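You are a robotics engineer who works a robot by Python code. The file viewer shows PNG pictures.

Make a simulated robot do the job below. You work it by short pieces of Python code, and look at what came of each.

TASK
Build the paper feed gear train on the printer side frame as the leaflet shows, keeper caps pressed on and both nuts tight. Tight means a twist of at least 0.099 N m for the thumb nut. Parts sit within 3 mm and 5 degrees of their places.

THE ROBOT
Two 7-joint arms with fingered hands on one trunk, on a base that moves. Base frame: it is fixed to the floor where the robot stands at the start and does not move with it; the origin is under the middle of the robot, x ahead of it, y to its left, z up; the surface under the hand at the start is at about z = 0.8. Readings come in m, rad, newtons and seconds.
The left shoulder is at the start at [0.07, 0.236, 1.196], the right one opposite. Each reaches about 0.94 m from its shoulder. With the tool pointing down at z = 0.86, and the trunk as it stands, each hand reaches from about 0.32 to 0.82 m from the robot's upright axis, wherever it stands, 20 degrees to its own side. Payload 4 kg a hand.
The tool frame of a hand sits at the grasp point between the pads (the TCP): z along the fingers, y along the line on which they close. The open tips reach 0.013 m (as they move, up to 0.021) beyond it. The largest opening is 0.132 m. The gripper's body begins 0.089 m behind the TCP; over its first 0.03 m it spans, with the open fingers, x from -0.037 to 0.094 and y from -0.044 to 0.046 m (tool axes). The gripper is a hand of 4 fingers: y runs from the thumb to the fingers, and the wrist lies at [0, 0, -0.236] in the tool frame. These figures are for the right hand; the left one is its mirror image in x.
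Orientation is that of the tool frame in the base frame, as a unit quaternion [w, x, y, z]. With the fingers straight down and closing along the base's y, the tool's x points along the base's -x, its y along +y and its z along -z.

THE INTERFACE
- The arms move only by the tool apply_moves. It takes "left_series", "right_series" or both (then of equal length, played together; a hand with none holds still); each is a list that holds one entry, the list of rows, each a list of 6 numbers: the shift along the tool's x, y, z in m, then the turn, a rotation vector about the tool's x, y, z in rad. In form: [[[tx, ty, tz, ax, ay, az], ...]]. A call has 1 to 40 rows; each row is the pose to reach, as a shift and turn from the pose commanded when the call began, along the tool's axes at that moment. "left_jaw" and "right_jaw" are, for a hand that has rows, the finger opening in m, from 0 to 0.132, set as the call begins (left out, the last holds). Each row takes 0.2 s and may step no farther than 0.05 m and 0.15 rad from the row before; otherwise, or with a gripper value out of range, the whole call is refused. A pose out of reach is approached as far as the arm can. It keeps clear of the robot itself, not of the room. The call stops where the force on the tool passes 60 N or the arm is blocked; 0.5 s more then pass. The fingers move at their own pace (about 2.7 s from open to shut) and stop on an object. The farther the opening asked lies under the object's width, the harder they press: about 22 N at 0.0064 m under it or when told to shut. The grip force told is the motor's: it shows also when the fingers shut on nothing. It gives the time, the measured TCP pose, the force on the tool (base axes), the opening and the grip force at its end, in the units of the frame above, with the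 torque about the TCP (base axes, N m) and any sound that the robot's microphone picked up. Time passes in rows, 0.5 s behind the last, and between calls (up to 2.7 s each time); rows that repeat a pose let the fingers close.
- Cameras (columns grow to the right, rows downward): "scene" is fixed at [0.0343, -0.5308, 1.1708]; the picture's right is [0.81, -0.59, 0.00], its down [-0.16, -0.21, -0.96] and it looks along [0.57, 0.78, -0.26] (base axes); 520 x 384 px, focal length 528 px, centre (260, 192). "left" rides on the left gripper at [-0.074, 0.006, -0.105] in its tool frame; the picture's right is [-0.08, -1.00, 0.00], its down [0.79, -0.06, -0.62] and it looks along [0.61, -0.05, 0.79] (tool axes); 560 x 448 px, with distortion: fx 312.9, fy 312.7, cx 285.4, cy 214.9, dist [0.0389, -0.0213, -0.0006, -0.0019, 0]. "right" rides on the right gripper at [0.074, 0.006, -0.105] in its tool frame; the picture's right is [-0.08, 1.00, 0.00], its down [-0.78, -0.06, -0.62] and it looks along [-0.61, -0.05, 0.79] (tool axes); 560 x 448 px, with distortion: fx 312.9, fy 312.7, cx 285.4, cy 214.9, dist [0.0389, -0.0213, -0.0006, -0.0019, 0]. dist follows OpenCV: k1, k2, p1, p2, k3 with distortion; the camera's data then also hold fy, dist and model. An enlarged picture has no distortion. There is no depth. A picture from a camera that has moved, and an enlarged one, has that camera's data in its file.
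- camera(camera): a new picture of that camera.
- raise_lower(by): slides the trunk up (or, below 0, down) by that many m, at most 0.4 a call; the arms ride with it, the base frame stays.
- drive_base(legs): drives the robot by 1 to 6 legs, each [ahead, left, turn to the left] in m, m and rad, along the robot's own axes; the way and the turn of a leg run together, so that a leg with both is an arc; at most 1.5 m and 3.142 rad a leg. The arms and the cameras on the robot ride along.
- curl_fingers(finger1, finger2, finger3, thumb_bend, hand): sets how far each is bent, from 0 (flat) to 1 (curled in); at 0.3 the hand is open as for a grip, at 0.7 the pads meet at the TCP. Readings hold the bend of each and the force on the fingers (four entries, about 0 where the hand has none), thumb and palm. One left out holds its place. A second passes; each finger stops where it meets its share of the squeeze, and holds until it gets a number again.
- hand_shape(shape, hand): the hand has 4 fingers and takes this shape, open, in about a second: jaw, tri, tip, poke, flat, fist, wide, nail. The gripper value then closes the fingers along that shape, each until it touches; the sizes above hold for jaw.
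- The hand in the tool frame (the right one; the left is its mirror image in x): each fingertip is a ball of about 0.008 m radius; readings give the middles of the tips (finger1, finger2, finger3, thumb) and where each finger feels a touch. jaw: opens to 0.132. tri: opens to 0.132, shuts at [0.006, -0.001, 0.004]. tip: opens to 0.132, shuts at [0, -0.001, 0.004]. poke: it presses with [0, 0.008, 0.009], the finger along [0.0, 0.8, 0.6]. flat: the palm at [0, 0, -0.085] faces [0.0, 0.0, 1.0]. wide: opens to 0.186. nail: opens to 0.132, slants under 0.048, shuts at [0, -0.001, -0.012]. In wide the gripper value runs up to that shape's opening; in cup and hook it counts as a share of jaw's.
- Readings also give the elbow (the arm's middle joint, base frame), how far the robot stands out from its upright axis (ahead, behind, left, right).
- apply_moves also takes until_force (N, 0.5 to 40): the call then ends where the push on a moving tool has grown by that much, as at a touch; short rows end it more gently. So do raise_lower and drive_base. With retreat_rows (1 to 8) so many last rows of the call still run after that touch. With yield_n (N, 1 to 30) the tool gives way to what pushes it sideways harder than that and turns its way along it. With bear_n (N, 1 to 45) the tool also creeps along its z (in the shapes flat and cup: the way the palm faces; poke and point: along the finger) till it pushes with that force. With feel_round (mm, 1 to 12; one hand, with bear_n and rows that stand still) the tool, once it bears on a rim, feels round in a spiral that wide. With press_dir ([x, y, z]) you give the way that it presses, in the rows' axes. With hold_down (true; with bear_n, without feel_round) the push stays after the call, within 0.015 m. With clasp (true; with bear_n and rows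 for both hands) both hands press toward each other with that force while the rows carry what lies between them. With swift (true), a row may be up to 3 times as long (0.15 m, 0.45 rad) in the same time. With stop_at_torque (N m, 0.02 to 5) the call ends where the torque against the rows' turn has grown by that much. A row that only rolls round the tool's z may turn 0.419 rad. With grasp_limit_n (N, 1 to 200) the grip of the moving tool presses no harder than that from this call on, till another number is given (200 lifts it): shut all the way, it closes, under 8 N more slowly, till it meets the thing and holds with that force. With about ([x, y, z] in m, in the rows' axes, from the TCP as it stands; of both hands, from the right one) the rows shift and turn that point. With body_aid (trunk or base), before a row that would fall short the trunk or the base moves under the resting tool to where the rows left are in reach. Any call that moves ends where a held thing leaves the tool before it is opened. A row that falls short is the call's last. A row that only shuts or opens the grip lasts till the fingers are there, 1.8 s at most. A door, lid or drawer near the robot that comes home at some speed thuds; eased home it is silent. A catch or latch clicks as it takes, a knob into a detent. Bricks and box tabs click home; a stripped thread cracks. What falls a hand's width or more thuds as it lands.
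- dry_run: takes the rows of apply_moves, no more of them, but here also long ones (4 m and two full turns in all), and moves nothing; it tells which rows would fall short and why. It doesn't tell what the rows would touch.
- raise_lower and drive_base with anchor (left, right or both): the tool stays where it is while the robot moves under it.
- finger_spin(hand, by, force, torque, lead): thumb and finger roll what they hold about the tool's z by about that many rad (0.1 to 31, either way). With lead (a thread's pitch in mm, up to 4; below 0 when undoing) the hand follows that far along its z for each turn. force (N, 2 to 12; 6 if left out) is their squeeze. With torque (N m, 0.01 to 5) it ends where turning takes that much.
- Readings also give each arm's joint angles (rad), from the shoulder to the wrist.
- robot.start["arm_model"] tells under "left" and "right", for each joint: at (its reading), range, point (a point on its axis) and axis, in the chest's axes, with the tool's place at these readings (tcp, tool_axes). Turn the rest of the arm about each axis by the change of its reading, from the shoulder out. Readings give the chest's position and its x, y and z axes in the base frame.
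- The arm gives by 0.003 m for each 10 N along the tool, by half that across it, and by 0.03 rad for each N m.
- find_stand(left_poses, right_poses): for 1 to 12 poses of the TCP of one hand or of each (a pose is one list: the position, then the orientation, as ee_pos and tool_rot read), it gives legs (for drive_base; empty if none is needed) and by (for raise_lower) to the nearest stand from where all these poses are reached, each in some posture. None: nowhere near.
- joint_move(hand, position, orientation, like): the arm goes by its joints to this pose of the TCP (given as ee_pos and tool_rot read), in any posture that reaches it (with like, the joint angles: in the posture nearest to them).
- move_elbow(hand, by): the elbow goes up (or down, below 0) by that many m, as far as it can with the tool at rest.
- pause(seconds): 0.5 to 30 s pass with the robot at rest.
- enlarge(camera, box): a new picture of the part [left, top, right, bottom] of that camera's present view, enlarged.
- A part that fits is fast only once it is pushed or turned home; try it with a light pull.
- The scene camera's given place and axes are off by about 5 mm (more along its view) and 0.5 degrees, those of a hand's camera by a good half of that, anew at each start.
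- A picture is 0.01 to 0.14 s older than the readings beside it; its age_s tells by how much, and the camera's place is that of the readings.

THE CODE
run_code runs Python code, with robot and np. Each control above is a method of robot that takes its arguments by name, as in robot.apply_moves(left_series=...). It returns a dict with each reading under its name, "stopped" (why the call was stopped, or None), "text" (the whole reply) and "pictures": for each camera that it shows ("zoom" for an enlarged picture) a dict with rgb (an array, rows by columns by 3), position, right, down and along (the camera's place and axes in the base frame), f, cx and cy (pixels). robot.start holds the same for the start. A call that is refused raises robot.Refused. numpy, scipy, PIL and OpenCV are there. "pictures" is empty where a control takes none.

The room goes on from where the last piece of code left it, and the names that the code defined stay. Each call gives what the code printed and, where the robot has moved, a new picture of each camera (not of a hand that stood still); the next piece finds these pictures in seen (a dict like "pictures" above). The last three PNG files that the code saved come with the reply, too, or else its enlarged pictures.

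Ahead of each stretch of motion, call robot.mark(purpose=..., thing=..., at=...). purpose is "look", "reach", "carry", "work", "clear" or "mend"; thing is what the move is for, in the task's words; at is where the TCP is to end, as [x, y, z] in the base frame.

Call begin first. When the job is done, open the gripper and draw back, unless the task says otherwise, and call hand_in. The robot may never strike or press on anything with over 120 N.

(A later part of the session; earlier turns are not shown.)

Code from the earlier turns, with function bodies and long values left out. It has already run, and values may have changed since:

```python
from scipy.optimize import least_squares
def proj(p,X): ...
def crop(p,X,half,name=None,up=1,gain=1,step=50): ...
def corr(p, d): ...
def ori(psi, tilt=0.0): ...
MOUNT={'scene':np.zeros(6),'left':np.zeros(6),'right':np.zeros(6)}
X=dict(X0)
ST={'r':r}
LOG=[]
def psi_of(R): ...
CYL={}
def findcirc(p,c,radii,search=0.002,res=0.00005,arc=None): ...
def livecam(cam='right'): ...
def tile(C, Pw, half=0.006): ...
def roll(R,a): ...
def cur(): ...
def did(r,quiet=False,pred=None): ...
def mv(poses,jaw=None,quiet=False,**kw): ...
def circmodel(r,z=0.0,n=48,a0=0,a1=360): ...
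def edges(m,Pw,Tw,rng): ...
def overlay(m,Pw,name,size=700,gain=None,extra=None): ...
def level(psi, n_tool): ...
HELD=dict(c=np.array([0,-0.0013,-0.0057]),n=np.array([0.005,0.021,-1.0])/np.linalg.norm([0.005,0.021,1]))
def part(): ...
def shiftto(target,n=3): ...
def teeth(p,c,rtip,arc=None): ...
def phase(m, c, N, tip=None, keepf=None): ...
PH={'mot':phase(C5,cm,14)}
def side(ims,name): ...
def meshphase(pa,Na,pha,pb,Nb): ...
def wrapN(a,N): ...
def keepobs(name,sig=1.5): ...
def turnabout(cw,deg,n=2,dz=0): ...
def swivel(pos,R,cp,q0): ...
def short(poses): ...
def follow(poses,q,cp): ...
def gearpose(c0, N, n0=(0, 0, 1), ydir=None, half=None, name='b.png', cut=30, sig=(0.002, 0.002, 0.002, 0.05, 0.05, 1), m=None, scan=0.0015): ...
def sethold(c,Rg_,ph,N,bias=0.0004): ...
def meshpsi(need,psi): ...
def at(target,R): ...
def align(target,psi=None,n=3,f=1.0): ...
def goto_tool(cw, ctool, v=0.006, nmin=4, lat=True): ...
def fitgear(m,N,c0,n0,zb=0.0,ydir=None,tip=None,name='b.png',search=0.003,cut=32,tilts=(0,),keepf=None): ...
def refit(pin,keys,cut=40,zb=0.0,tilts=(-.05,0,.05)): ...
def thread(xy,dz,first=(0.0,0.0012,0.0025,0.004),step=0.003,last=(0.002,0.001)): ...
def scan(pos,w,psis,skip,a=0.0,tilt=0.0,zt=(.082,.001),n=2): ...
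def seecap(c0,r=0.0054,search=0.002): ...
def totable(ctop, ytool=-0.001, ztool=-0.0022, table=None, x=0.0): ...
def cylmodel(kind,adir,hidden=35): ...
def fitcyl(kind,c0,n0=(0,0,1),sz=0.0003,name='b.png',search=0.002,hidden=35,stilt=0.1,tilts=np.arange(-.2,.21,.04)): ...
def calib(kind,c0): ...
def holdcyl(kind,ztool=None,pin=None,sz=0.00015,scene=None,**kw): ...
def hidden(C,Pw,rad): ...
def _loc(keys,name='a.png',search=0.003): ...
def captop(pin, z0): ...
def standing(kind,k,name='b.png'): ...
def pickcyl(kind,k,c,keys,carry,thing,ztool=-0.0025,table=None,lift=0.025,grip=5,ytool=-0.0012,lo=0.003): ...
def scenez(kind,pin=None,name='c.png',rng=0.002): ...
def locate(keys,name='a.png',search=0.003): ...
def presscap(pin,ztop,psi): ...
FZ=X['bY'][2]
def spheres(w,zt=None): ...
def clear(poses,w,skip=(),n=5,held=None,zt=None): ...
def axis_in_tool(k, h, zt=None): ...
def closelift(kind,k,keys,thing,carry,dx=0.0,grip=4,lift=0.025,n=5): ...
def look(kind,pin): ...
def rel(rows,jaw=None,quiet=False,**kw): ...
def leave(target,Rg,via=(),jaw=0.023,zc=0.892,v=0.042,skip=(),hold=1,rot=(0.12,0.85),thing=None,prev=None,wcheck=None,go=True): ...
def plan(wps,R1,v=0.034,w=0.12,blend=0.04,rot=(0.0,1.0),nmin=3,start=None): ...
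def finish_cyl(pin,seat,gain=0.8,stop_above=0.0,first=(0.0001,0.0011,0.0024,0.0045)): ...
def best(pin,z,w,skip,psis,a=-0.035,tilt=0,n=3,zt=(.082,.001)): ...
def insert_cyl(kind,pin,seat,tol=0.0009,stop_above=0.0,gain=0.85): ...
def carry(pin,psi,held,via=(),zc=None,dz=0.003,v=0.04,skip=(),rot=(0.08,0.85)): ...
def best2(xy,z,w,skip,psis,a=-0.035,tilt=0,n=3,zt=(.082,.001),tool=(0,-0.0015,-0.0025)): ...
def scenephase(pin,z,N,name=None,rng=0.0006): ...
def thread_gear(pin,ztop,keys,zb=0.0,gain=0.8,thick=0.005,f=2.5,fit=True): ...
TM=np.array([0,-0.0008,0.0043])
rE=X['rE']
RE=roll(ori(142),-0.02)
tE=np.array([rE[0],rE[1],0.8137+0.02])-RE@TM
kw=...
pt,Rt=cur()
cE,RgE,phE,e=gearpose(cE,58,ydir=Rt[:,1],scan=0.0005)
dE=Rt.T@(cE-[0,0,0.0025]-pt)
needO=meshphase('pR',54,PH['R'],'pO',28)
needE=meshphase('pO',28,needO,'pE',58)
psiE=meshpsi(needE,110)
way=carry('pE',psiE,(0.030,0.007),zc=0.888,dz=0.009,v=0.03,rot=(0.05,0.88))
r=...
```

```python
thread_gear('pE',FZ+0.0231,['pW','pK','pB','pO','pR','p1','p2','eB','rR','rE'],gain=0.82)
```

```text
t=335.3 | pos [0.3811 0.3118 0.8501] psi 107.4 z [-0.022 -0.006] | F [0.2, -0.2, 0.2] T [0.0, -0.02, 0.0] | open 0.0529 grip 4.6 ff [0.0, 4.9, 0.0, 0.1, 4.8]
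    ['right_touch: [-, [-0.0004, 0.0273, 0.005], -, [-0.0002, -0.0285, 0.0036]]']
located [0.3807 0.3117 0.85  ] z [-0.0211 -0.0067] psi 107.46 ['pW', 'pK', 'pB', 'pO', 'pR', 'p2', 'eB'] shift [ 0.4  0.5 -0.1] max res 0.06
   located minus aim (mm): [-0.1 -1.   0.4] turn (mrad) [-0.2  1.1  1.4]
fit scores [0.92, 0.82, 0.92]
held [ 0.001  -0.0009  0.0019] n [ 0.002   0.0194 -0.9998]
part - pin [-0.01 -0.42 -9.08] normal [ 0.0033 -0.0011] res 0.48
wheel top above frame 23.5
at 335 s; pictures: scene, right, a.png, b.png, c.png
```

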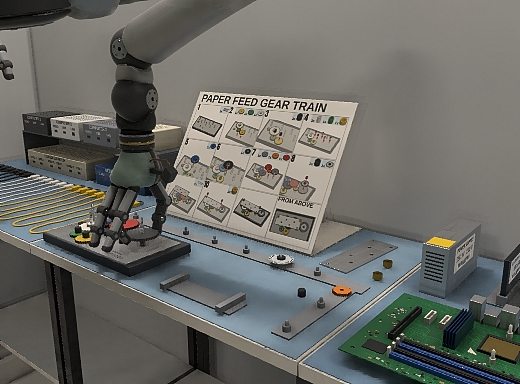

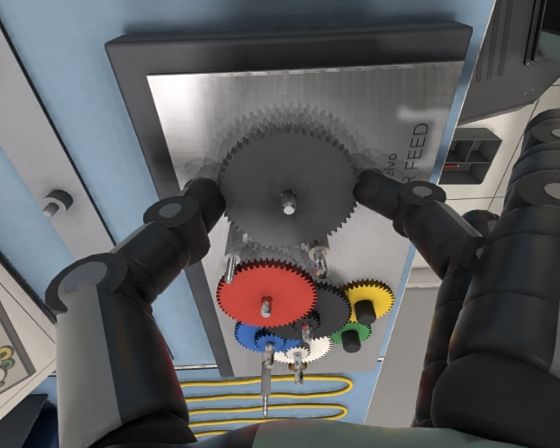

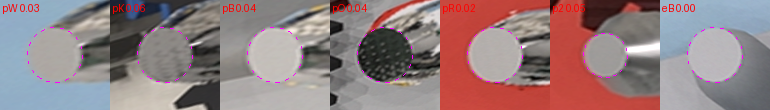

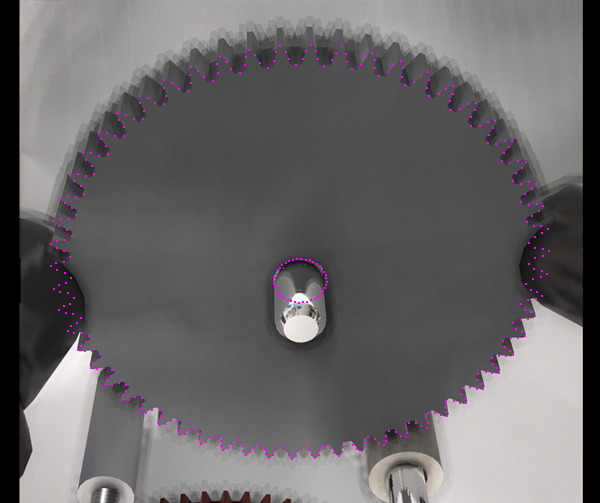

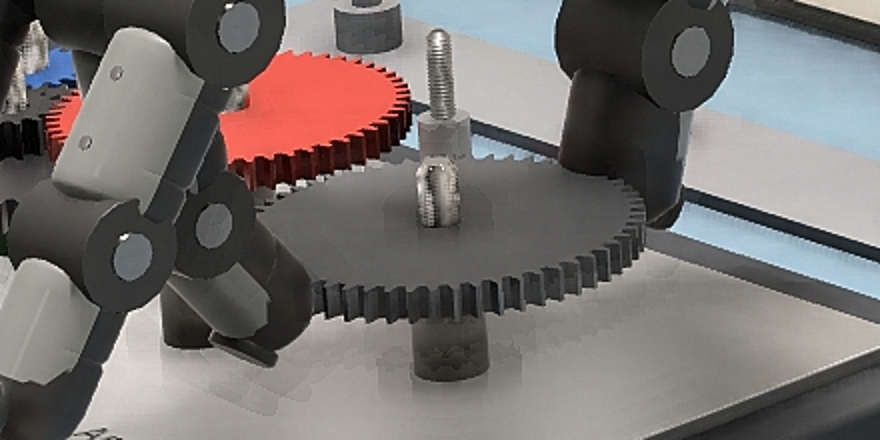

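```python
pt,Rt=cur(); PH['E']=(HELD['ph']+np.radians(psi_of(Rt)))%(2*np.pi/58)
CYL['grey']=[X['pE'][0],X['pE'][1],0.030,FZ+0.023]
print('orange from red',np.degrees(needO),'from grey',np.degrees(meshphase('pE',58,PH['E'],'pO',28)))
ST['shape']='nail'
print('pick orange'); best2(X['gO'],0.8034,0.04,['orange','strip1','strip2'],list(range(0,140,10)),zt=(.09,-.002),a=-0.03,n=3)
print('place orange'); best2(X['pO'],FZ+0.0235,0.03,['pinO','spO'],list(range(55,135,5)),a=0.02,n=4)
ST['shape']='tip'
for i in (10,11,12,13,20,21,22,23): print(i,LOG[i]['right_ee_pos'],LOG[i]['right_opening'],LOG[i]['stopped'])
```

```text
orange from red 0.5622758515825026 from grey 0.8300909389778044
pick orange
  0: pegr1 -2.6(spare@0), enc 16.4(spare@0), plate 20.4(spare@0)
  10: pegr1 -3.1(spare@0), enc 11.9(spare@0), c3 25.8(spare@0)
  20: pegr1 3.5(spare@0), enc 11.7(spare@0), c3 16.7(spare@0)
  30: c3 9.7(spare@0), pegr1 15.4(spare@0), enc 21.3(spare@0)
  40: c3 6.9(spare@0), pegr1 26.8(spare@0), pegr2 34.9(spare@0)
  50: c3 4.1(finger@0), pegr2 26.7(spare@0), bar2 37.0(spare@0)
  60: c3 3.1(finger@0), pegr2 18.4(spare@0), n1 30.5(thumb@0)
  70: c3 5.8(finger@0), pegr2 12.0(spare@0), n1 23.8(thumb@0)
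  80: pegr2 6.6(finger@0), c3 7.6(spare@0), n1 18.8(thumb@0)
  90: pegr2 -0.7(finger@0), c3 12.5(spare@0), n1 16.5(thumb@0)
  100: pegr2 -4.7(finger@0), n1 17.4(thumb@0), c3 20.8(spare@0)
  110: pegr2 -3.4(finger@0), n1 21.3(thumb@0), pegrG 26.1(spare@0)
  120: pegr2 2.8(finger@0), pegrG 23.7(spare@0), plate 24.0(thumb@0)
  130: pegr2 9.6(spare@0), plate 21.9(thumb@0), pegr1 30.2(thumb@0)
place orange
  55: grey -0.3(thumb@0), capY 1.8(spare@0), pinE 2.3(thumb@0), yellow 5.3(spare@0)
  60: grey -0.3(thumb@0), capY 1.4(spare@0), pinE 5.1(thumb@0), yellow 5.3(spare@0)
  65: grey -0.3(thumb@0), capY 3.7(spare@0), yellow 5.3(spare@0), pinE 8.0(thumb@0)
  70: grey -0.3(thumb@0), yellow 5.4(spare@0), stud2 6.0(thumb@0), capY 6.6(spare@0)
  75: grey -0.3(thumb@0), stud2 2.4(thumb@0), yellow 7.0(spare@0), red 7.0(thumb@0)
  80: stud2 -1.1(thumb@0), grey -0.3(thumb@0), red 5.4(thumb@0), post2 5.9(thumb@0)
  85: stud2 -4.5(thumb@0), grey 0.2(thumb@0), red 3.8(thumb@0), post2 4.6(thumb@0)
  90: stud2 -7.4(thumb@0), grey 1.0(thumb@0), red 2.4(thumb@0), post2 3.8(thumb@0)
  95: stud2 -8.7(thumb@0), red 1.2(thumb@0), grey 2.1(thumb@0), post2 3.5(thumb@0)
  100: stud2 -8.7(thumb@0), red 0.3(thumb@0), post2 3.5(thumb@0), grey 3.5(thumb@0)
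  105: stud2 -7.0(thumb@0), red -0.2(thumb@0), post2 3.9(thumb@0), grey 5.1(thumb@0)
  110: stud2 -4.0(thumb@0), red -0.3(thumb@0), post2 4.7(thumb@0), grey 6.7(thumb@0)
  115: stud2 -0.6(thumb@0), red -0.3(thumb@0), post2 6.1(thumb@0), grey 8.4(thumb@0)
  120: red -0.3(thumb@0), stud2 2.9(thumb@0), pinR 7.2(thumb@0), post2 7.9(thumb@0)
  125: red -0.3(thumb@0), pinR 4.3(thumb@0), stud2 6.5(thumb@0), post2 10.1(thumb@0)
  130: red -0.3(thumb@0), pinR 1.5(thumb@0), stud2 9.9(thumb@0), spR 10.1(thumb@0)
10 [0.4466, 0.2189, 0.7984] 0.0487 stopped in row 16 (right hand): the force on the tool changed by as much as was asked; the commanded pose now lies on the row's line, as far along as the tool got
11 [0.4465, 0.2188, 0.7979] 0.0487 None
12 [0.4456, 0.2184, 0.7992] 0.0312 None
13 [0.446, 0.2188, 0.8268] 0.0312 None
20 [0.4298, -0.0421, 0.8238] 0.0416 None
21 [0.4274, -0.0432, 0.8108] 0.0416 None
22 [0.4285, -0.0422, 0.8104] 0.0214 None
23 [0.4286, -0.0406, 0.8318] 0.0208 None
at 335 s; pictures: none, as the robot has not moved
```

```python
p,R=cur(); gO=X['gO']; RO=roll(ori(73),-0.035)
mid=np.array([p[0]+0.022,p[1]-0.03,0.892])
way=[(p,R)]+plan([np.r_[p[:2],0.885],mid],roll(ori(102),-0.02),v=0.03,w=0.1,rot=(0.45,1.0),blend=0.02)
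print(len(way),clear(way,0.068,skip=['spE','pinE','grey'],zt=(.092,-.004)),short(way))
robot.mark(purpose='clear',thing='grey gear',at=list(map(float,mid)))
r=mv(way,jaw=0.075,grasp_limit_n=200)
tg=np.array([gO[0],gO[1],gO[2]+0.018])-RO@[0,-0.0015,-0.0025]
robot.mark(purpose='reach',thing='orange gear',at=[float(gO[0]),float(gO[1]),0.802])
did(robot.hand_shape(shape='nail',hand='right')); ST['shape']='nail'
way=plan([np.array([0.50,0.12,0.892]),np.array([gO[0]-0.004,gO[1]+0.007,0.88]),tg],RO,v=0.04,w=0.12,rot=(0.0,0.8),blend=0.05,nmin=10)
print(len(way),clear(way,0.041,zt=None),short(way))
r=mv(way,jaw=0.041,grasp_limit_n=200)
locate(['gO','r1','r2','rN','n1','eK'])
cO,RgO,phO,e=gearpose(X['gO'],28); print(cO,RgO[:,2],np.degrees(phO),e)
print('grey',np.degrees(PH['E'])); PH['E2']=scenephase('pE',FZ+0.023,58,'c.png')
```

```text
5 frame 11.0(thumb@0), framebase 13.0(thumb@0), post2 20.7(thumb@0), stud2 22.8(thumb@0), red 34.8(thumb@0) every row is in reach
t=337.8 | pos [0.4011 0.282  0.8906] psi 102.2 z [-0.02  -0.002] | F [-0.3, -0.3, 0.0] T [0.0, -0.04, 0.03] | open 0.0738 grip 0.0 ff [0.1, 0.0, 0.0, 0.0, 0.0]
t=338.7 | pos [0.4015 0.2821 0.8906] psi 102.2 z [-0.02  -0.002] | F [-0.3, 0.0, -0.3] T [0.01, 0.04, 0.01] | open 0.131 grip 0.0 ff [0.0, 0.0, 0.1, 0.1, 0.1]
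14 orange 20.1(thumb@13), strip1 20.6(thumb@13), strip2 22.5(finger@13), pegr2 22.9(finger@13), c3 25.2(finger@13) every row is in reach
t=342.7 | pos [ 0.5686 -0.0053  0.8216] psi 72.8 z [-0.031  0.012] | F [0.6, -0.2, 0.4] T [-0.01, -0.01, -0.03] | open 0.0402 grip 0.0 ff [0.1, 0.1, 0.0, 0.0, 0.0]
located [ 0.5669 -0.0055  0.8223] z [-0.0315  0.0126] psi 72.78 ['gO', 'r1', 'r2', 'rN'] shift [ 0.6 -0.2 -0.5] max res 0.15
   located minus aim (mm): [ 0.7 -0.2 -1.5] turn (mrad) [ 2.2 -1.9 -3.9]
[ 0.5678 -0.0053  0.8076] [-0.0004  0.0019  1.    ] 7.210223432272554 0.47607817460554014
grey 1.8174245512369376
pE phase 1.72 deg of 6.21 dx 0.2 dz -0.4
at 343 s; pictures: scene, right, a.png, b.png, c.png
```

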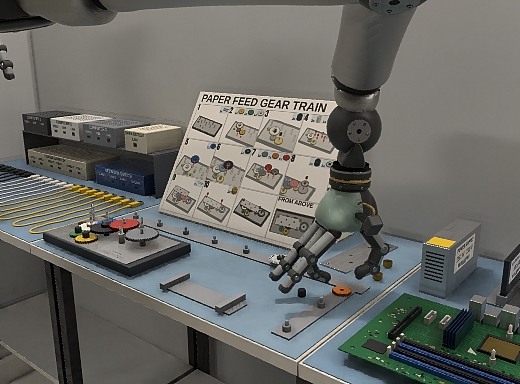

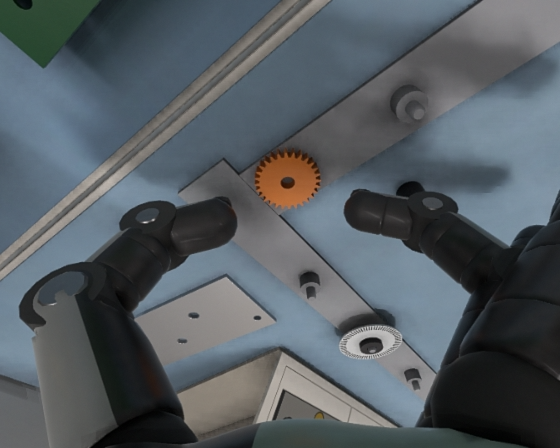

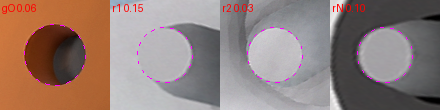

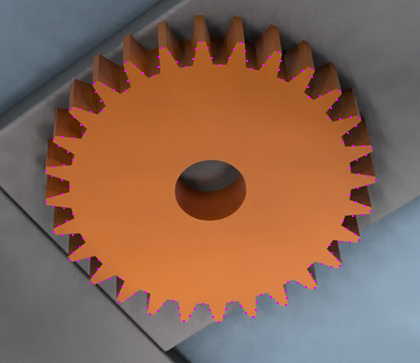

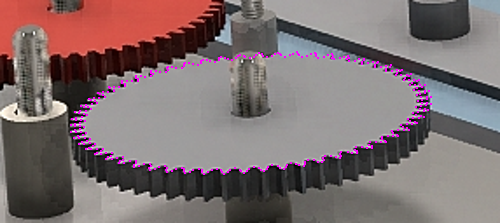

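```python
top=np.array([0.5677,-0.0056,0.808])
way=goto_tool(top,[0,-0.0015,-0.0062],v=0.006)
r=mv(way,until_force=2.5)
locate(['gO','r1','r2','rN','eK']); pt,Rt=cur()
m=tile(ST['C'],top,0.01); c,q=findcirc(m,top,0.0032,0.002); dO=Rt.T@(c-pt); print('top in tool',dO)
if abs(dO[0])<0.0018 and abs(dO[2]+0.0062)<0.0016:
    HELD.update(c=dO+[0,-0.001,0.0005],n=Rt.T@[0,0,1.],N=28)
    d=Rt@np.array([dO[0]*0.7,0,(dO[2]+0.0062)*0.7])
    r=mv([(pt+d,Rt)]*3,jaw=0.0,grasp_limit_n=5)
    if 0.014<r['right_opening']<0.03:
        robot.mark(purpose='carry',thing='orange gear',at=[float(X['pO'][0]),float(X['pO'][1]),0.845])
        p,R=pt+d,Rt; ST['est']=(p,R)
        r=mv([(p+[0,0,z*0.028],R) for z in (0.07,0.22,0.45,0.7,0.9,1)])
        CYL.pop('orange',None)
        refit(None,['r1','r2','rN','eK'],cut=40)
```

```text
t=344.3 | pos [ 0.5677 -0.0053  0.8016] psi 72.8 z [-0.031  0.012] | F [-0.7, -0.3, 0.1] T [0.0, -0.01, -0.05] | open 0.0402 grip 0.1 ff [0.0, 0.0, 0.1, 0.0, 0.1]
Traceback (most recent call last):
  File "code93", line 5, in locate
    pt,Rt=_loc2(keys,name,search)
          ~~~~~^^^^^^^^^^^^^^^^^^
  File "code36", line 22, in locate
    pt,Rt=_loc(keys,name,search); ST['est']=(pt,Rt)
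          ~~~~^^^^^^^^^^^^^^^^^^
  File "code82", line 17, in _loc
    F={k:findcirc(T[k],X[k],RAD[k],search) for k in ks}; best=None
         ~~~~~~~~^^^^^^^^^^^^^^^^^^^^^^^^^
  File "code27", line 5, in findcirc
    img=top(p,c,half,res).astype(np.float32); n=img.shape[0]
        ~~~^^^^^^^^^^^^^^
TypeError: 'numpy.ndarray' object is not callable
at 344 s; pictures: scene, right, 1487_zoom.png, 1488_zoom.png, 1489_zoom.png
```

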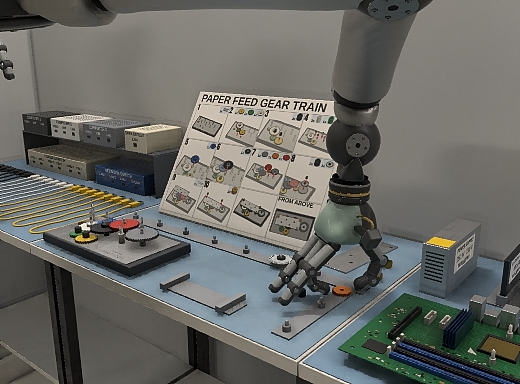

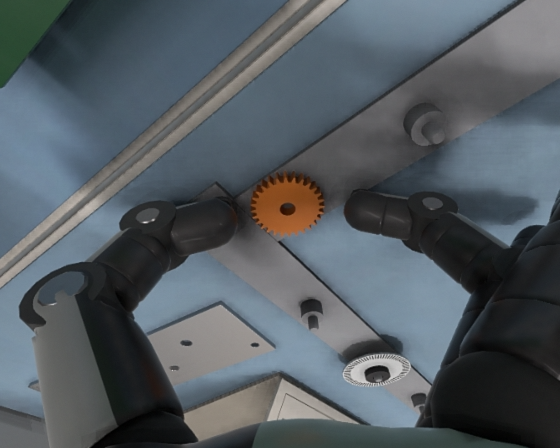

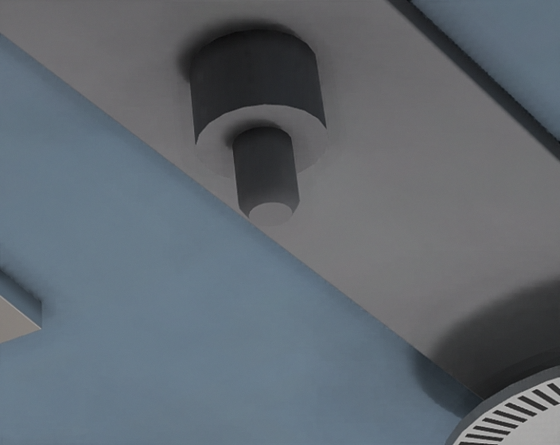

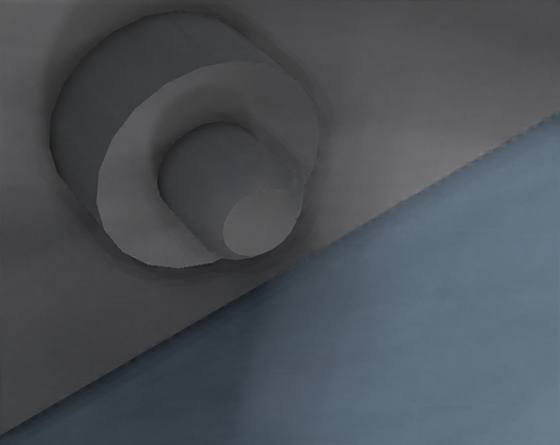

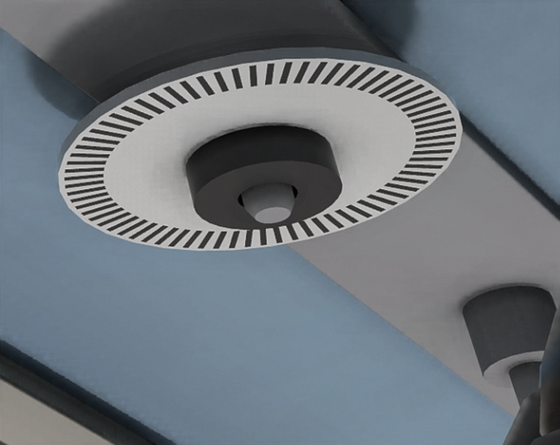

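```python
import linecache,re
topO=top
src=''.join(linecache.cache['code22'][2]); exec(re.search(r'def top\(.*?(?=\n[^\s])',src,re.S).group(0))
locate(['gO','r1','r2','rN','eK']); pt,Rt=cur()
m=tile(ST['C'],topO,0.01); c,q=findcirc(m,topO,0.0032,0.002); dO=Rt.T@(c-pt); print('top in tool',dO)
if abs(dO[0])<0.0018 and abs(dO[2]+0.0062)<0.0016:
    HELD.update(c=dO+[0,-0.001,0.0005],n=Rt.T@[0,0,1.],N=28)
    d=Rt@np.array([dO[0]*0.7,0,(dO[2]+0.0062)*0.7])
    r=mv([(pt+d,Rt)]*3,jaw=0.0,grasp_limit_n=5)
    if 0.014<r['right_opening']<0.03:
        robot.mark(purpose='carry',thing='orange gear',at=[float(X['pO'][0]),float(X['pO'][1]),0.845])
        p,R=pt+d,Rt; ST['est']=(p,R)
        r=mv([(p+[0,0,z*0.028],R) for z in (0.07,0.22,0.45,0.7,0.9,1)])
        CYL.pop('orange',None)
        refit(None,['r1','r2','rN','eK'],cut=40)
```

```text
located [ 0.566  -0.0055  0.8032] z [-0.0315  0.0131] psi 72.77 ['gO', 'r1', 'r2', 'rN'] shift [ 0.5  0.2 -1.1] max res 0.14
   located minus aim (mm): [-0.1 -0.4  1.3] turn (mrad) [ 0.5 -0.  -0.2]
top in tool [-0.0005 -0.0015 -0.0049]
t=346.4 | pos [ 0.568  -0.0041  0.8023] psi 72.8 z [-0.032  0.013] | F [0.4, -0.2, 1.0] T [0.03, 0.07, -0.03] | open 0.0192 grip 4.7 ff [0.6, 4.6, 0.3, 0.1, 4.6]
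    ['right_mean force: [0.0, 0.16, 1.44]', 'right_touch: [[0.023, 0.0878, 0.0051], [0.0002, 0.0115, -0.0037], [-0.023, 0.0893, 0.0054], [0.0002, -0.0163, -0.0036]]']
t=347.9 | pos [ 0.5666 -0.0062  0.8291] psi 72.8 z [-0.031  0.012] | F [-0.2, 0.5, -0.3] T [0.0, 0.03, 0.0] | open 0.0191 grip 5.2 ff [0.0, 4.3, 0.1, 0.0, 4.3]
    ['right_touch: [-, [0.0, 0.0105, -0.0046], -, [0.0005, -0.0165, -0.004]]']
located [ 0.5661 -0.005   0.8292] z [-0.0318  0.0133] psi 72.80 ['r1', 'r2', 'rN'] shift [1.2 0.1 0. ] max res 0.16
   located minus aim (mm): [ 0.1  0.1 -1. ] turn (mrad) [0.2 0.3 0.6]
fit scores [1.24, 1.24, 1.24]
held [ 0.0008 -0.0026 -0.0057] n [-0.0052  0.0283 -0.9996]
normal [0.0063 0.    ] res 0.48
at 348 s; pictures: scene, right, a.png, b.png
```

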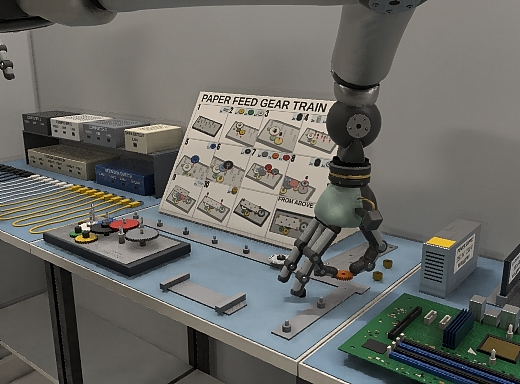

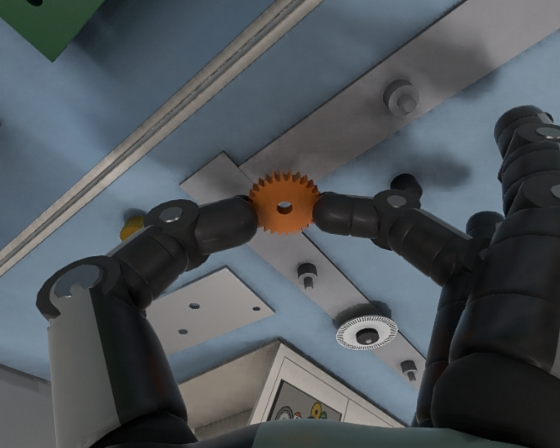

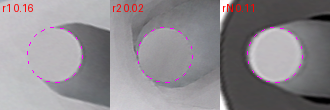

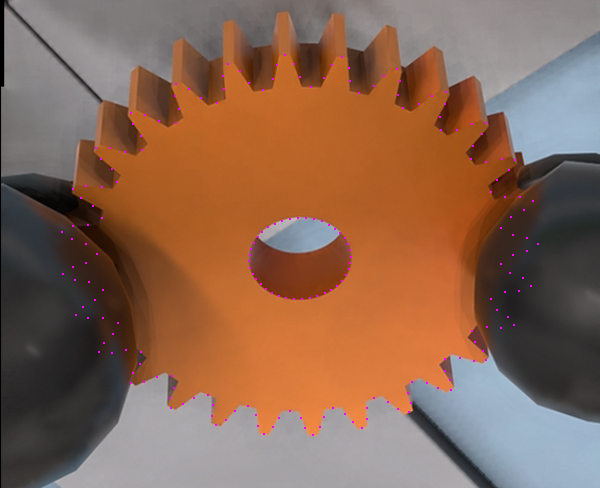

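```python
needO=np.radians(0.7); psiO=meshpsi(needO,66); print('psi',psiO)
for ps in (psiO,):
  for h in (0.026,0.027):
    Rp=level(ps,HELD['n']); p=at([*X['pO'][:2],FZ+h],Rp); print(ps,h,clear([(p,Rp)],0.02,skip=['pinO','spO'],zt=(.082,.001),n=5),'|',clear([(p,Rp)],0.031,skip=['pinO','spO'],zt=(.082,.001),n=5))
way=carry('pO',psiO,(0.015,0.0),via=[(0.47,0.17)],zc=0.886,dz=0.009,v=0.038,rot=(0.05,0.88))
```

```text
psi 66.15352212890006
66.15352212890006 0.026 grey -2.0(thumb@0), red 6.5(thumb@0), capY 6.7(spare@0), stud2 7.0(thumb@0), yellow 8.7(spare@0) | grey -2.2(thumb@0), capY 6.7(spare@0), stud2 7.7(thumb@0), red 8.4(thumb@0), yellow 8.7(spare@0)
66.15352212890006 0.027 grey -1.0(thumb@0), red 7.0(thumb@0), capY 7.1(spare@0), stud2 7.1(thumb@0), pinE 9.1(thumb@0) | grey -1.2(thumb@0), capY 7.1(spare@0), stud2 7.7(thumb@0), red 8.8(thumb@0), pinE 9.1(thumb@0)
17 grey 12.8(held@16), red 12.8(held@16), stud2 13.1(thumb@16), pinE 17.2(thumb@16), capY 17.3(spare@16) every row is in reach
at 348 s; pictures: scene
```

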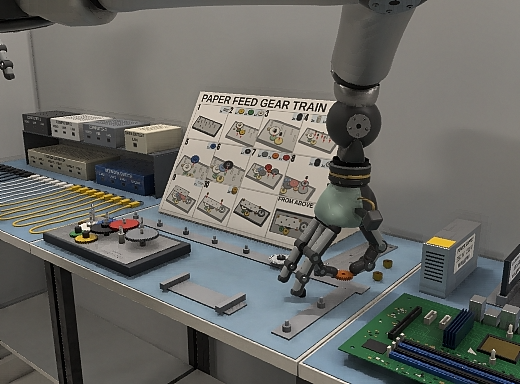

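```python
r=mv(way)
refit('pO',['pW','pK','pB','pE','pR','p1','p2','eB','rR','mot'],cut=40)
C=corr(livecam('scene'),MOUNT['scene']); m=tile(C,part(),0.045); crop(m,part(),(230,120),'c.png',1.9,1.4,0)
```

```text
t=352.2 | pos [0.356  0.3481 0.8618] psi 66.5 z [-0.024  0.015] | F [-0.4, 0.1, 0.1] T [0.02, 0.0, 0.02] | open 0.0187 grip 5.5 ff [0.1, 4.3, 0.0, 0.0, 4.1]
    ['right_touch: [-, [0.0004, 0.0108, -0.0043], -, [-0.0007, -0.0159, -0.003]]']
located [0.3561 0.3476 0.8612] z [-0.0242  0.0139] psi 66.48 ['pW', 'pK', 'pB', 'pE', 'pR', 'p1', 'rR', 'mot'] shift [-0.6  0.3 -0.5] max res 0.09
   located minus aim (mm): [ 1.  -0.9  0.7] turn (mrad) [-2.2  0.3  5.7]
fit scores [1.11, 1.11, 1.11]
held [ 0.0005 -0.0027 -0.0056] n [-0.0019  0.0286 -0.9996]
part - pin [ 1.23 -0.63  9.54] normal [-0.0013 -0.0008] res 0.49
at 352 s; pictures: scene, right, a.png, b.png, c.png
```

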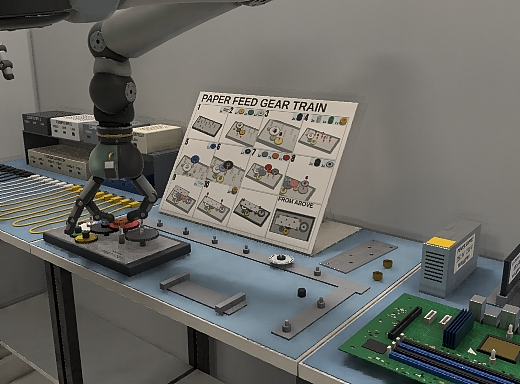

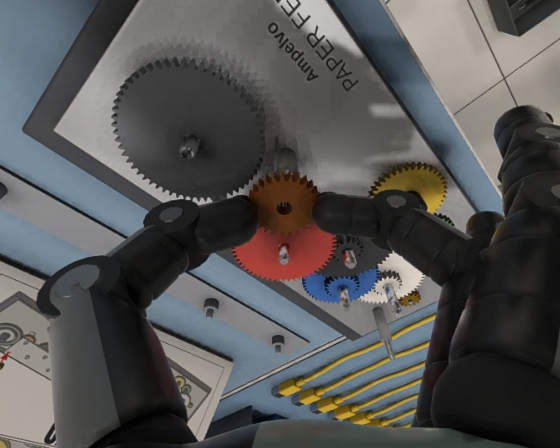

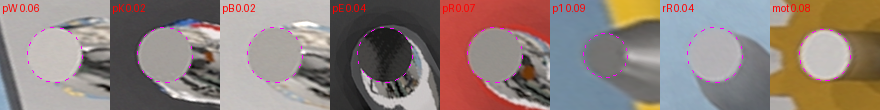

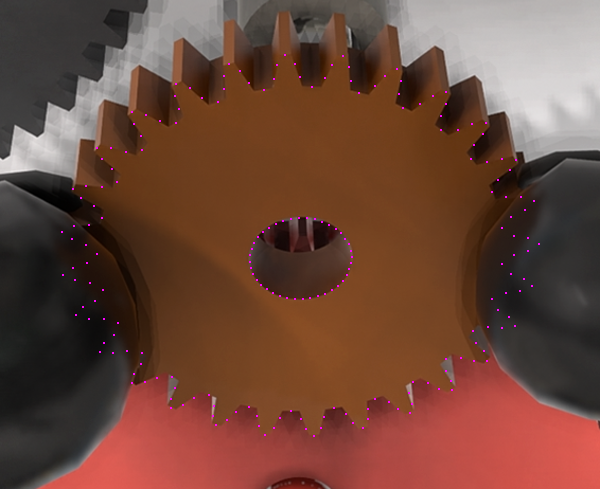

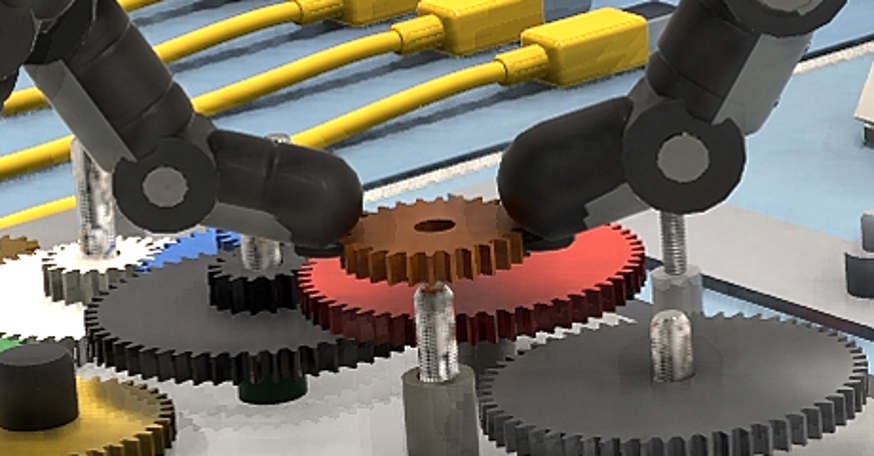

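```python
thread_gear('pO',FZ+0.0268,['pW','pK','pB','pE','pR','p1','p2','eB','rR','mot'],gain=0.78,f=2.2,fit=False)
print((part()-X['pO'])*1000)
```

```text
t=354.5 | pos [0.3541 0.3477 0.8504] psi 66.5 z [-0.024  0.015] | F [0.7, 1.7, 0.3] T [-0.02, 0.01, 0.0] | open 0.019 grip 5.1 ff [0.0, 4.5, 0.0, 0.0, 4.2]
    ['right_touch: [-, [-0.0013, 0.011, -0.0039], -, [-0.0004, -0.0157, -0.0033]]', "stopped in row 9 (right hand): the force on the tool changed by as much as was asked; the commanded pose now lies on the row's line, as far along as the tool got"]
located [0.3545 0.3475 0.8498] z [-0.0245  0.0137] psi 66.49 ['pW', 'pK', 'pB', 'pE', 'pR', 'rR'] shift [-0.4 -0.6  0.1] max res 0.05
wheel top above frame 30.7
[-0.2803 -0.7281 -1.8757]
at 354 s; pictures: scene, right, a.png, c.png
```

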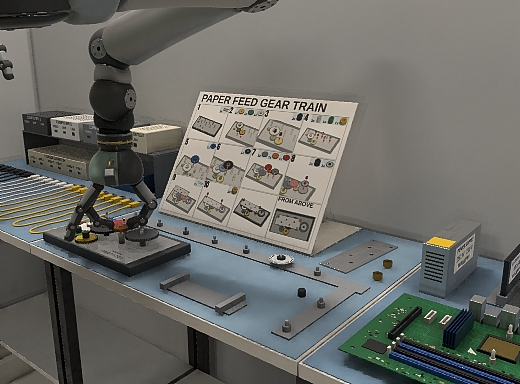

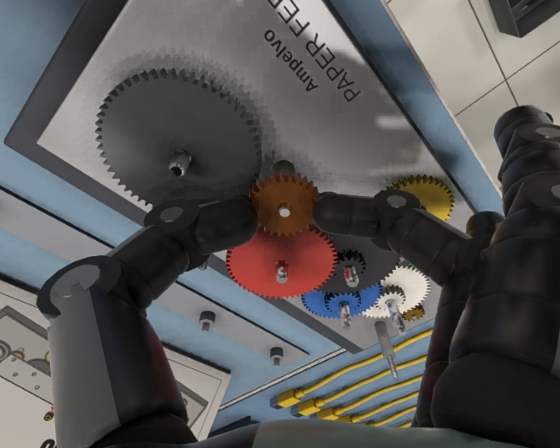

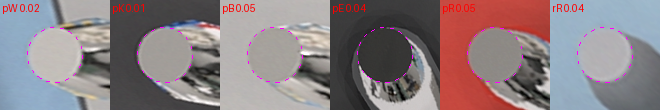

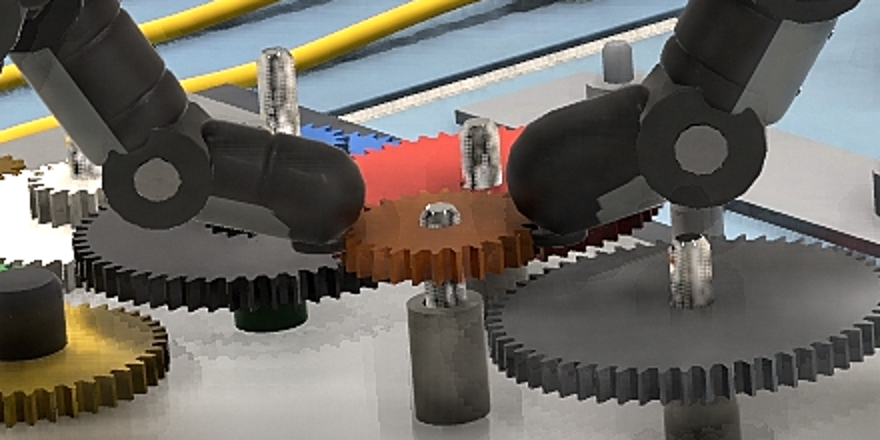

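```python
p,R=cur(); d=np.array([0.0002,0.0006,0])
r=mv([(p+d-[0,0,z],R) for z in (0.001,0.0024,0.0038)],until_force=3.0)
refit('pO',['pW','pK','pB','pE','pR','p1','p2','eB','rR','mot'],cut=40); print('wheel top above frame %.1f'%((part()[2]-FZ)*1000))
C=corr(livecam('scene'),MOUNT['scene']); m=tile(C,part(),0.045); crop(m,part(),(230,120),'c.png',1.9,1.4,0)
```

```text
t=355.4 | pos [0.3531 0.3477 0.846 ] psi 66.5 z [-0.024  0.015] | F [-0.7, -1.4, 0.2] T [0.01, 0.0, 0.01] | open 0.0189 grip 4.7 ff [0.1, 4.4, 0.0, 0.0, 4.2]
    ['right_touch: [-, [-0.001, 0.0109, -0.0043], -, [-0.001, -0.016, -0.0048]]']
located [0.3546 0.3479 0.8461] z [-0.0244  0.0135] psi 66.50 ['pW', 'pK', 'pB', 'pE', 'pR', 'rR'] shift [-0.6  0.3 -0.2] max res 0.07
   located minus aim (mm): [-0.1 -0.2  0.1] turn (mrad) [-0.3 -0.1  0.2]
fit scores [1.16, 1.16, 1.16]
held [-0.0002 -0.0027 -0.0051] n [ 0.0069  0.0127 -0.9999]
part - pin [ 0.08  0.36 -6.04] normal [ 0.01   -0.0147] res 0.50
wheel top above frame 26.5
at 355 s; pictures: scene, right, a.png, b.png, c.png
```

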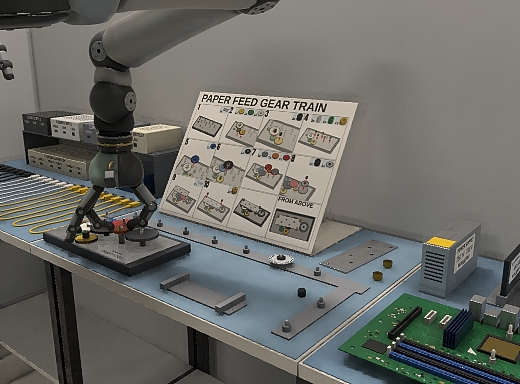

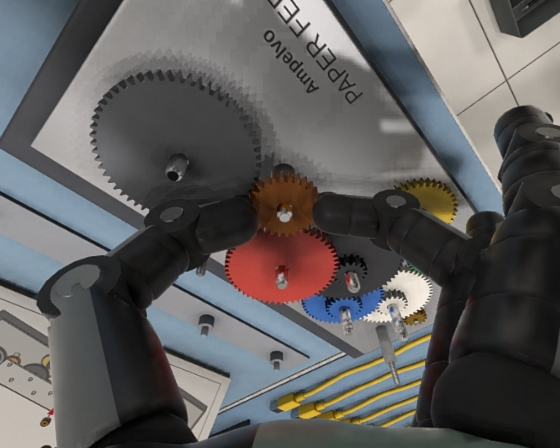

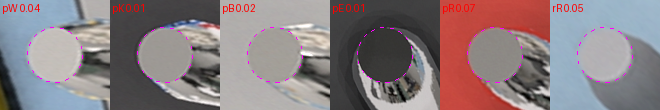

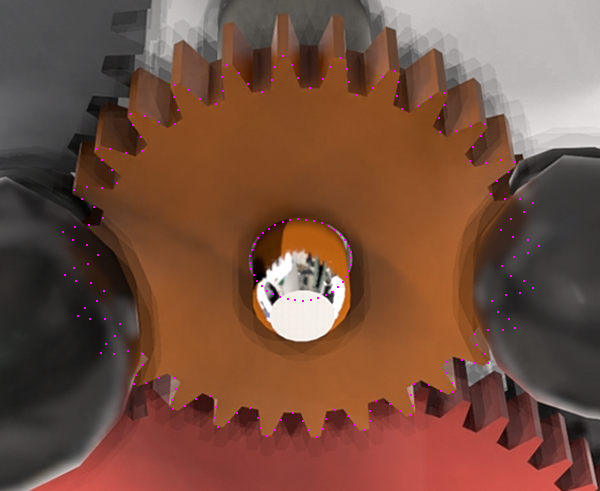

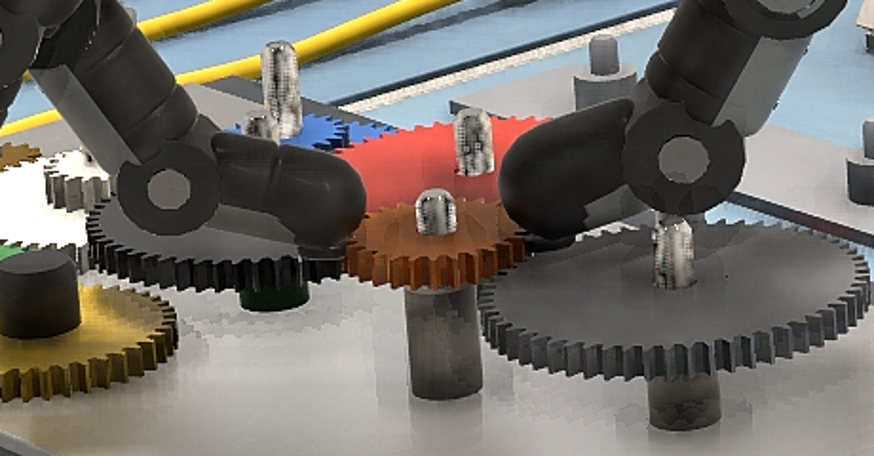

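```python
CYL['orange']=[X['pO'][0],X['pO'][1],0.015,FZ+0.023]
print('pick enc'); best2(X['rN'],0.8128,0.027,['enc','pegrN'],list(range(20,130,10)),zt=(.085,.001),a=-0.03,n=3)
print('place enc'); best2(X['pE'],FZ+0.0255,0.022,['pinE','spE','grey'],list(range(50,135,10)),a=0.02,n=3,tool=(0,-0.0025,-0.001))
```

```text
pick enc
  20: peggK 0.6(spare@0), strip1 0.6(spare@0), pegr1 15.2(thumb@0)
  30: peggK -6.4(spare@0), strip1 0.6(spare@0), pegr1 17.7(thumb@0)
  40: peggK -3.0(spare@0), strip1 0.6(spare@0), pegr1 22.2(thumb@0)
  50: strip1 7.5(thumb@0), peggK 10.4(spare@0), plate 23.4(thumb@0)
  60: strip1 7.7(thumb@0), plate 22.9(thumb@0), leaflet 23.5(thumb@0)
  70: strip1 8.2(thumb@0), leaflet 18.7(thumb@0), plate 24.8(thumb@0)
  80: strip1 8.9(thumb@0), leaflet 15.6(thumb@0), stand 22.3(thumb@0)
  90: strip1 9.4(thumb@0), leaflet 13.6(thumb@0), stand 20.8(thumb@0)
  100: strip1 9.7(thumb@0), leaflet 12.6(thumb@0), stand 20.1(thumb@0)
  110: strip1 9.7(thumb@0), leaflet 12.7(thumb@0), stand 20.2(thumb@0)
  120: strip1 9.3(thumb@0), leaflet 13.9(thumb@0), stand 21.0(thumb@0)
place enc
  50: black -3.2(spare@0), pinO 3.1(finger@0), orange 4.5(finger@0)
  60: black 4.1(spare@0), orange 5.9(finger@0), pinO 7.7(finger@0)
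  70: orange 8.1(finger@0), pinO 13.2(finger@0), frame 13.9(spare@0)
  80: orange 10.9(finger@0), frame 13.9(spare@0), framebase 15.9(spare@0)
  90: orange 14.1(finger@0), frame 14.7(spare@0), framebase 16.2(spare@0)
  100: frame 17.2(spare@0), orange 17.5(finger@0), framebase 18.1(spare@0)
  110: frame 17.2(spare@0), framebase 18.1(spare@0), stud2 18.5(thumb@0)
  120: stud2 12.5(thumb@0), frame 14.7(spare@0), framebase 16.2(spare@0)
  130: stud2 6.4(thumb@0), post2 13.2(thumb@0), framebase 15.9(spare@0)
at 355 s; pictures: none, as the robot has not moved
```

```python
rN=X['rN']; RN=roll(ori(70),-0.03)
tN=np.array([rN[0],rN[1],0.8165+0.018])-RN@[0,-0.0015,-0.0025]
r=leave(tN,RN,via=[],jaw=0.029,zc=0.882,skip=['spO','pinO','orange','grey'],thing='encoder disc',prev='orange gear',rot=(0.3,0.9),hold=1,v=0.036)
if r:
    locate(['rN','eK','rE','r1','eB'])
    m=tile(ST['C'],rN-[0,0,0.004],0.027); crop(m,rN-[0,0,0.004],(250,200),'b.png',1.5,1.0,0)
    scenephase('pO',FZ+0.023,28)
    C=corr(livecam('scene'),MOUNT['scene']); m1=tile(C,rN-[0,0,0.004],0.027); crop(m1,rN-[0,0,0.004],(150,70),'d.png',3,1.2,0)
    c_=np.array([0.372,0.35,0.843]); m=tile(C,c_,0.06); crop(m,c_,(270,120),'c.png',1.7,1.4,0)
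```

```text
16 stud2 7.9(thumb@0), pinE 8.8(thumb@0), red 8.9(thumb@0), post2 10.6(thumb@0), spE 14.1(thumb@0) every row is in reach
t=360.4 | pos [0.5602 0.1384 0.8317] psi 69.6 z [-0.029  0.014] | F [0.6, 0.2, 0.0] T [0.01, -0.03, -0.01] | open 0.0289 grip 0.1 ff [0.1, 0.0, 0.0, 0.0, 0.0]
located [0.5596 0.1378 0.8306] z [-0.0305  0.0136] psi 69.68 ['rN', 'eK', 'r1'] shift [ 0.1 -1.   0.4] max res 0.12
   located minus aim (mm): [-1.1 -0.7 -1.4] turn (mrad) [ 3.2  2.4 -5.7]
pO phase 2.50 deg of 12.86 dx -0.2 dz -0.2
at 360 s; pictures: scene, right, b.png, d.png, c.png
```

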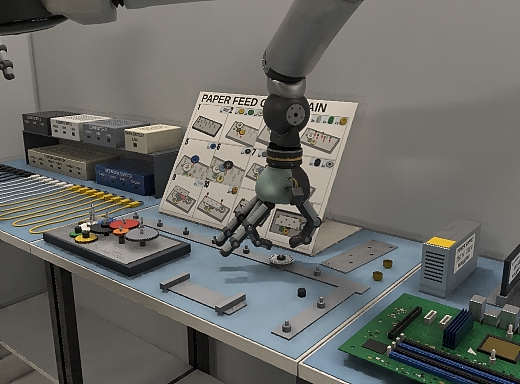

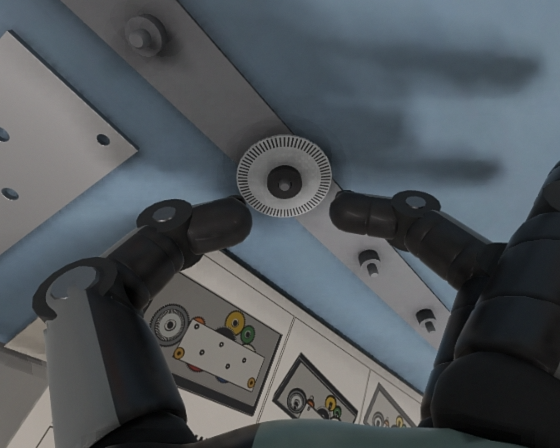

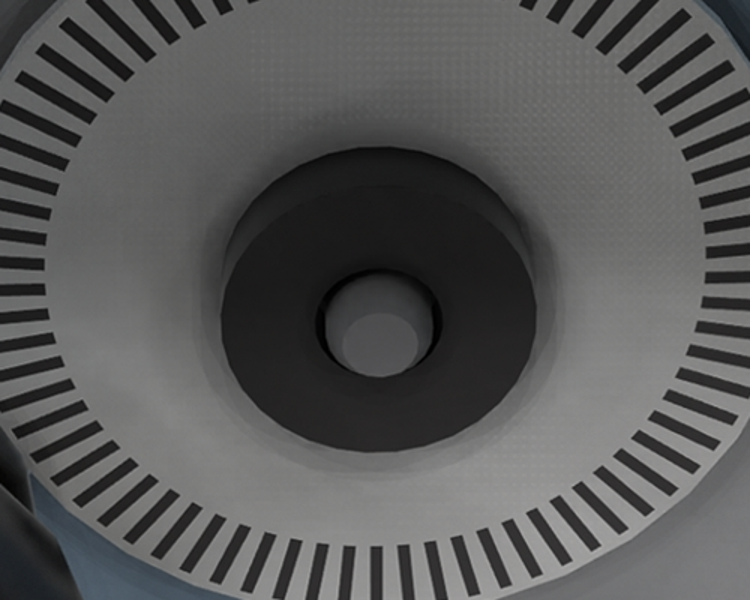

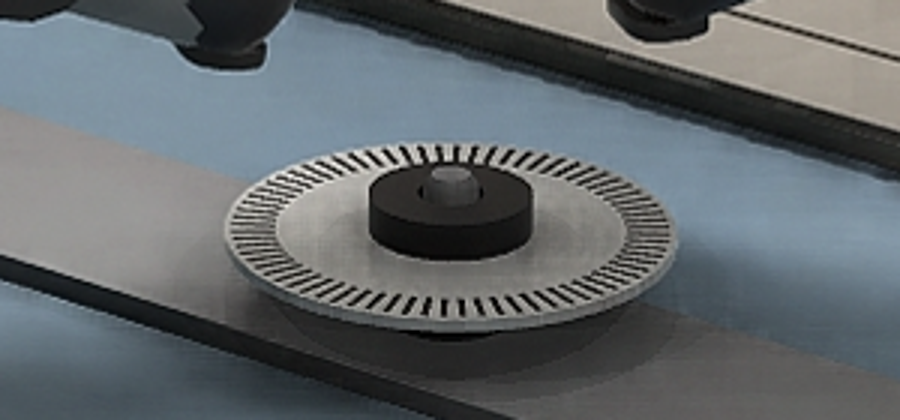

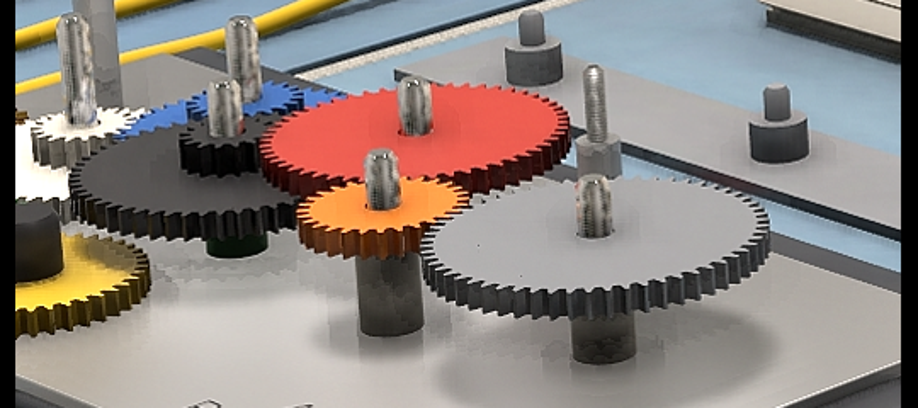

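```python
mh=tile(ST['C'],rN-[0,0,0.005],0.026); ms=tile(corr(livecam('scene'),MOUNT['scene']),rN-[0,0,0.005],0.027)
x=np.array([rN[0],rN[1],0.8122,0.8157,0.022,0.008])
def encm(x,view):
    a=circmodel(x[4],x[2],60,-20,160) if view==0 else circmodel(x[4],x[2],60,-30,150)
    b=circmodel(x[5],x[3],30,-10,150) if view==0 else circmodel(x[5],x[3],30,-30,150)
    c=circmodel(x[5],x[2],30,175,325) if view==0 else circmodel(x[5],x[2],30,160,300)
    P=np.vstack([a[0],b[0],c[0]])+[x[0],x[1],0]; return P,np.vstack([a[1],b[1],c[1]])
for rg in (6,4,3,2,2):
    Q=[]
    for vi,m in enumerate((mh,ms)):
        P,T=encm(x,vi); uv,nn,s,gm,_=edges(m,P,T,rg); Q.append((uv+nn*s[:,None],nn))
    x=least_squares(lambda x:np.concatenate([((proj(m,encm(x,vi)[0])-Q[vi][0])*Q[vi][1]).sum(1) for vi,m in enumerate((mh,ms))]),x,x_scale=1e-3,loss='cauchy').x
print(x); overlay(mh,encm(x,0)[0],'b.png',500); overlay(ms,encm(x,1)[0],'c.png',500)
```

```text
[0.5622 0.1381 0.8124 0.8162 0.0218 0.0079]
at 360 s; pictures: b.png, c.png
```

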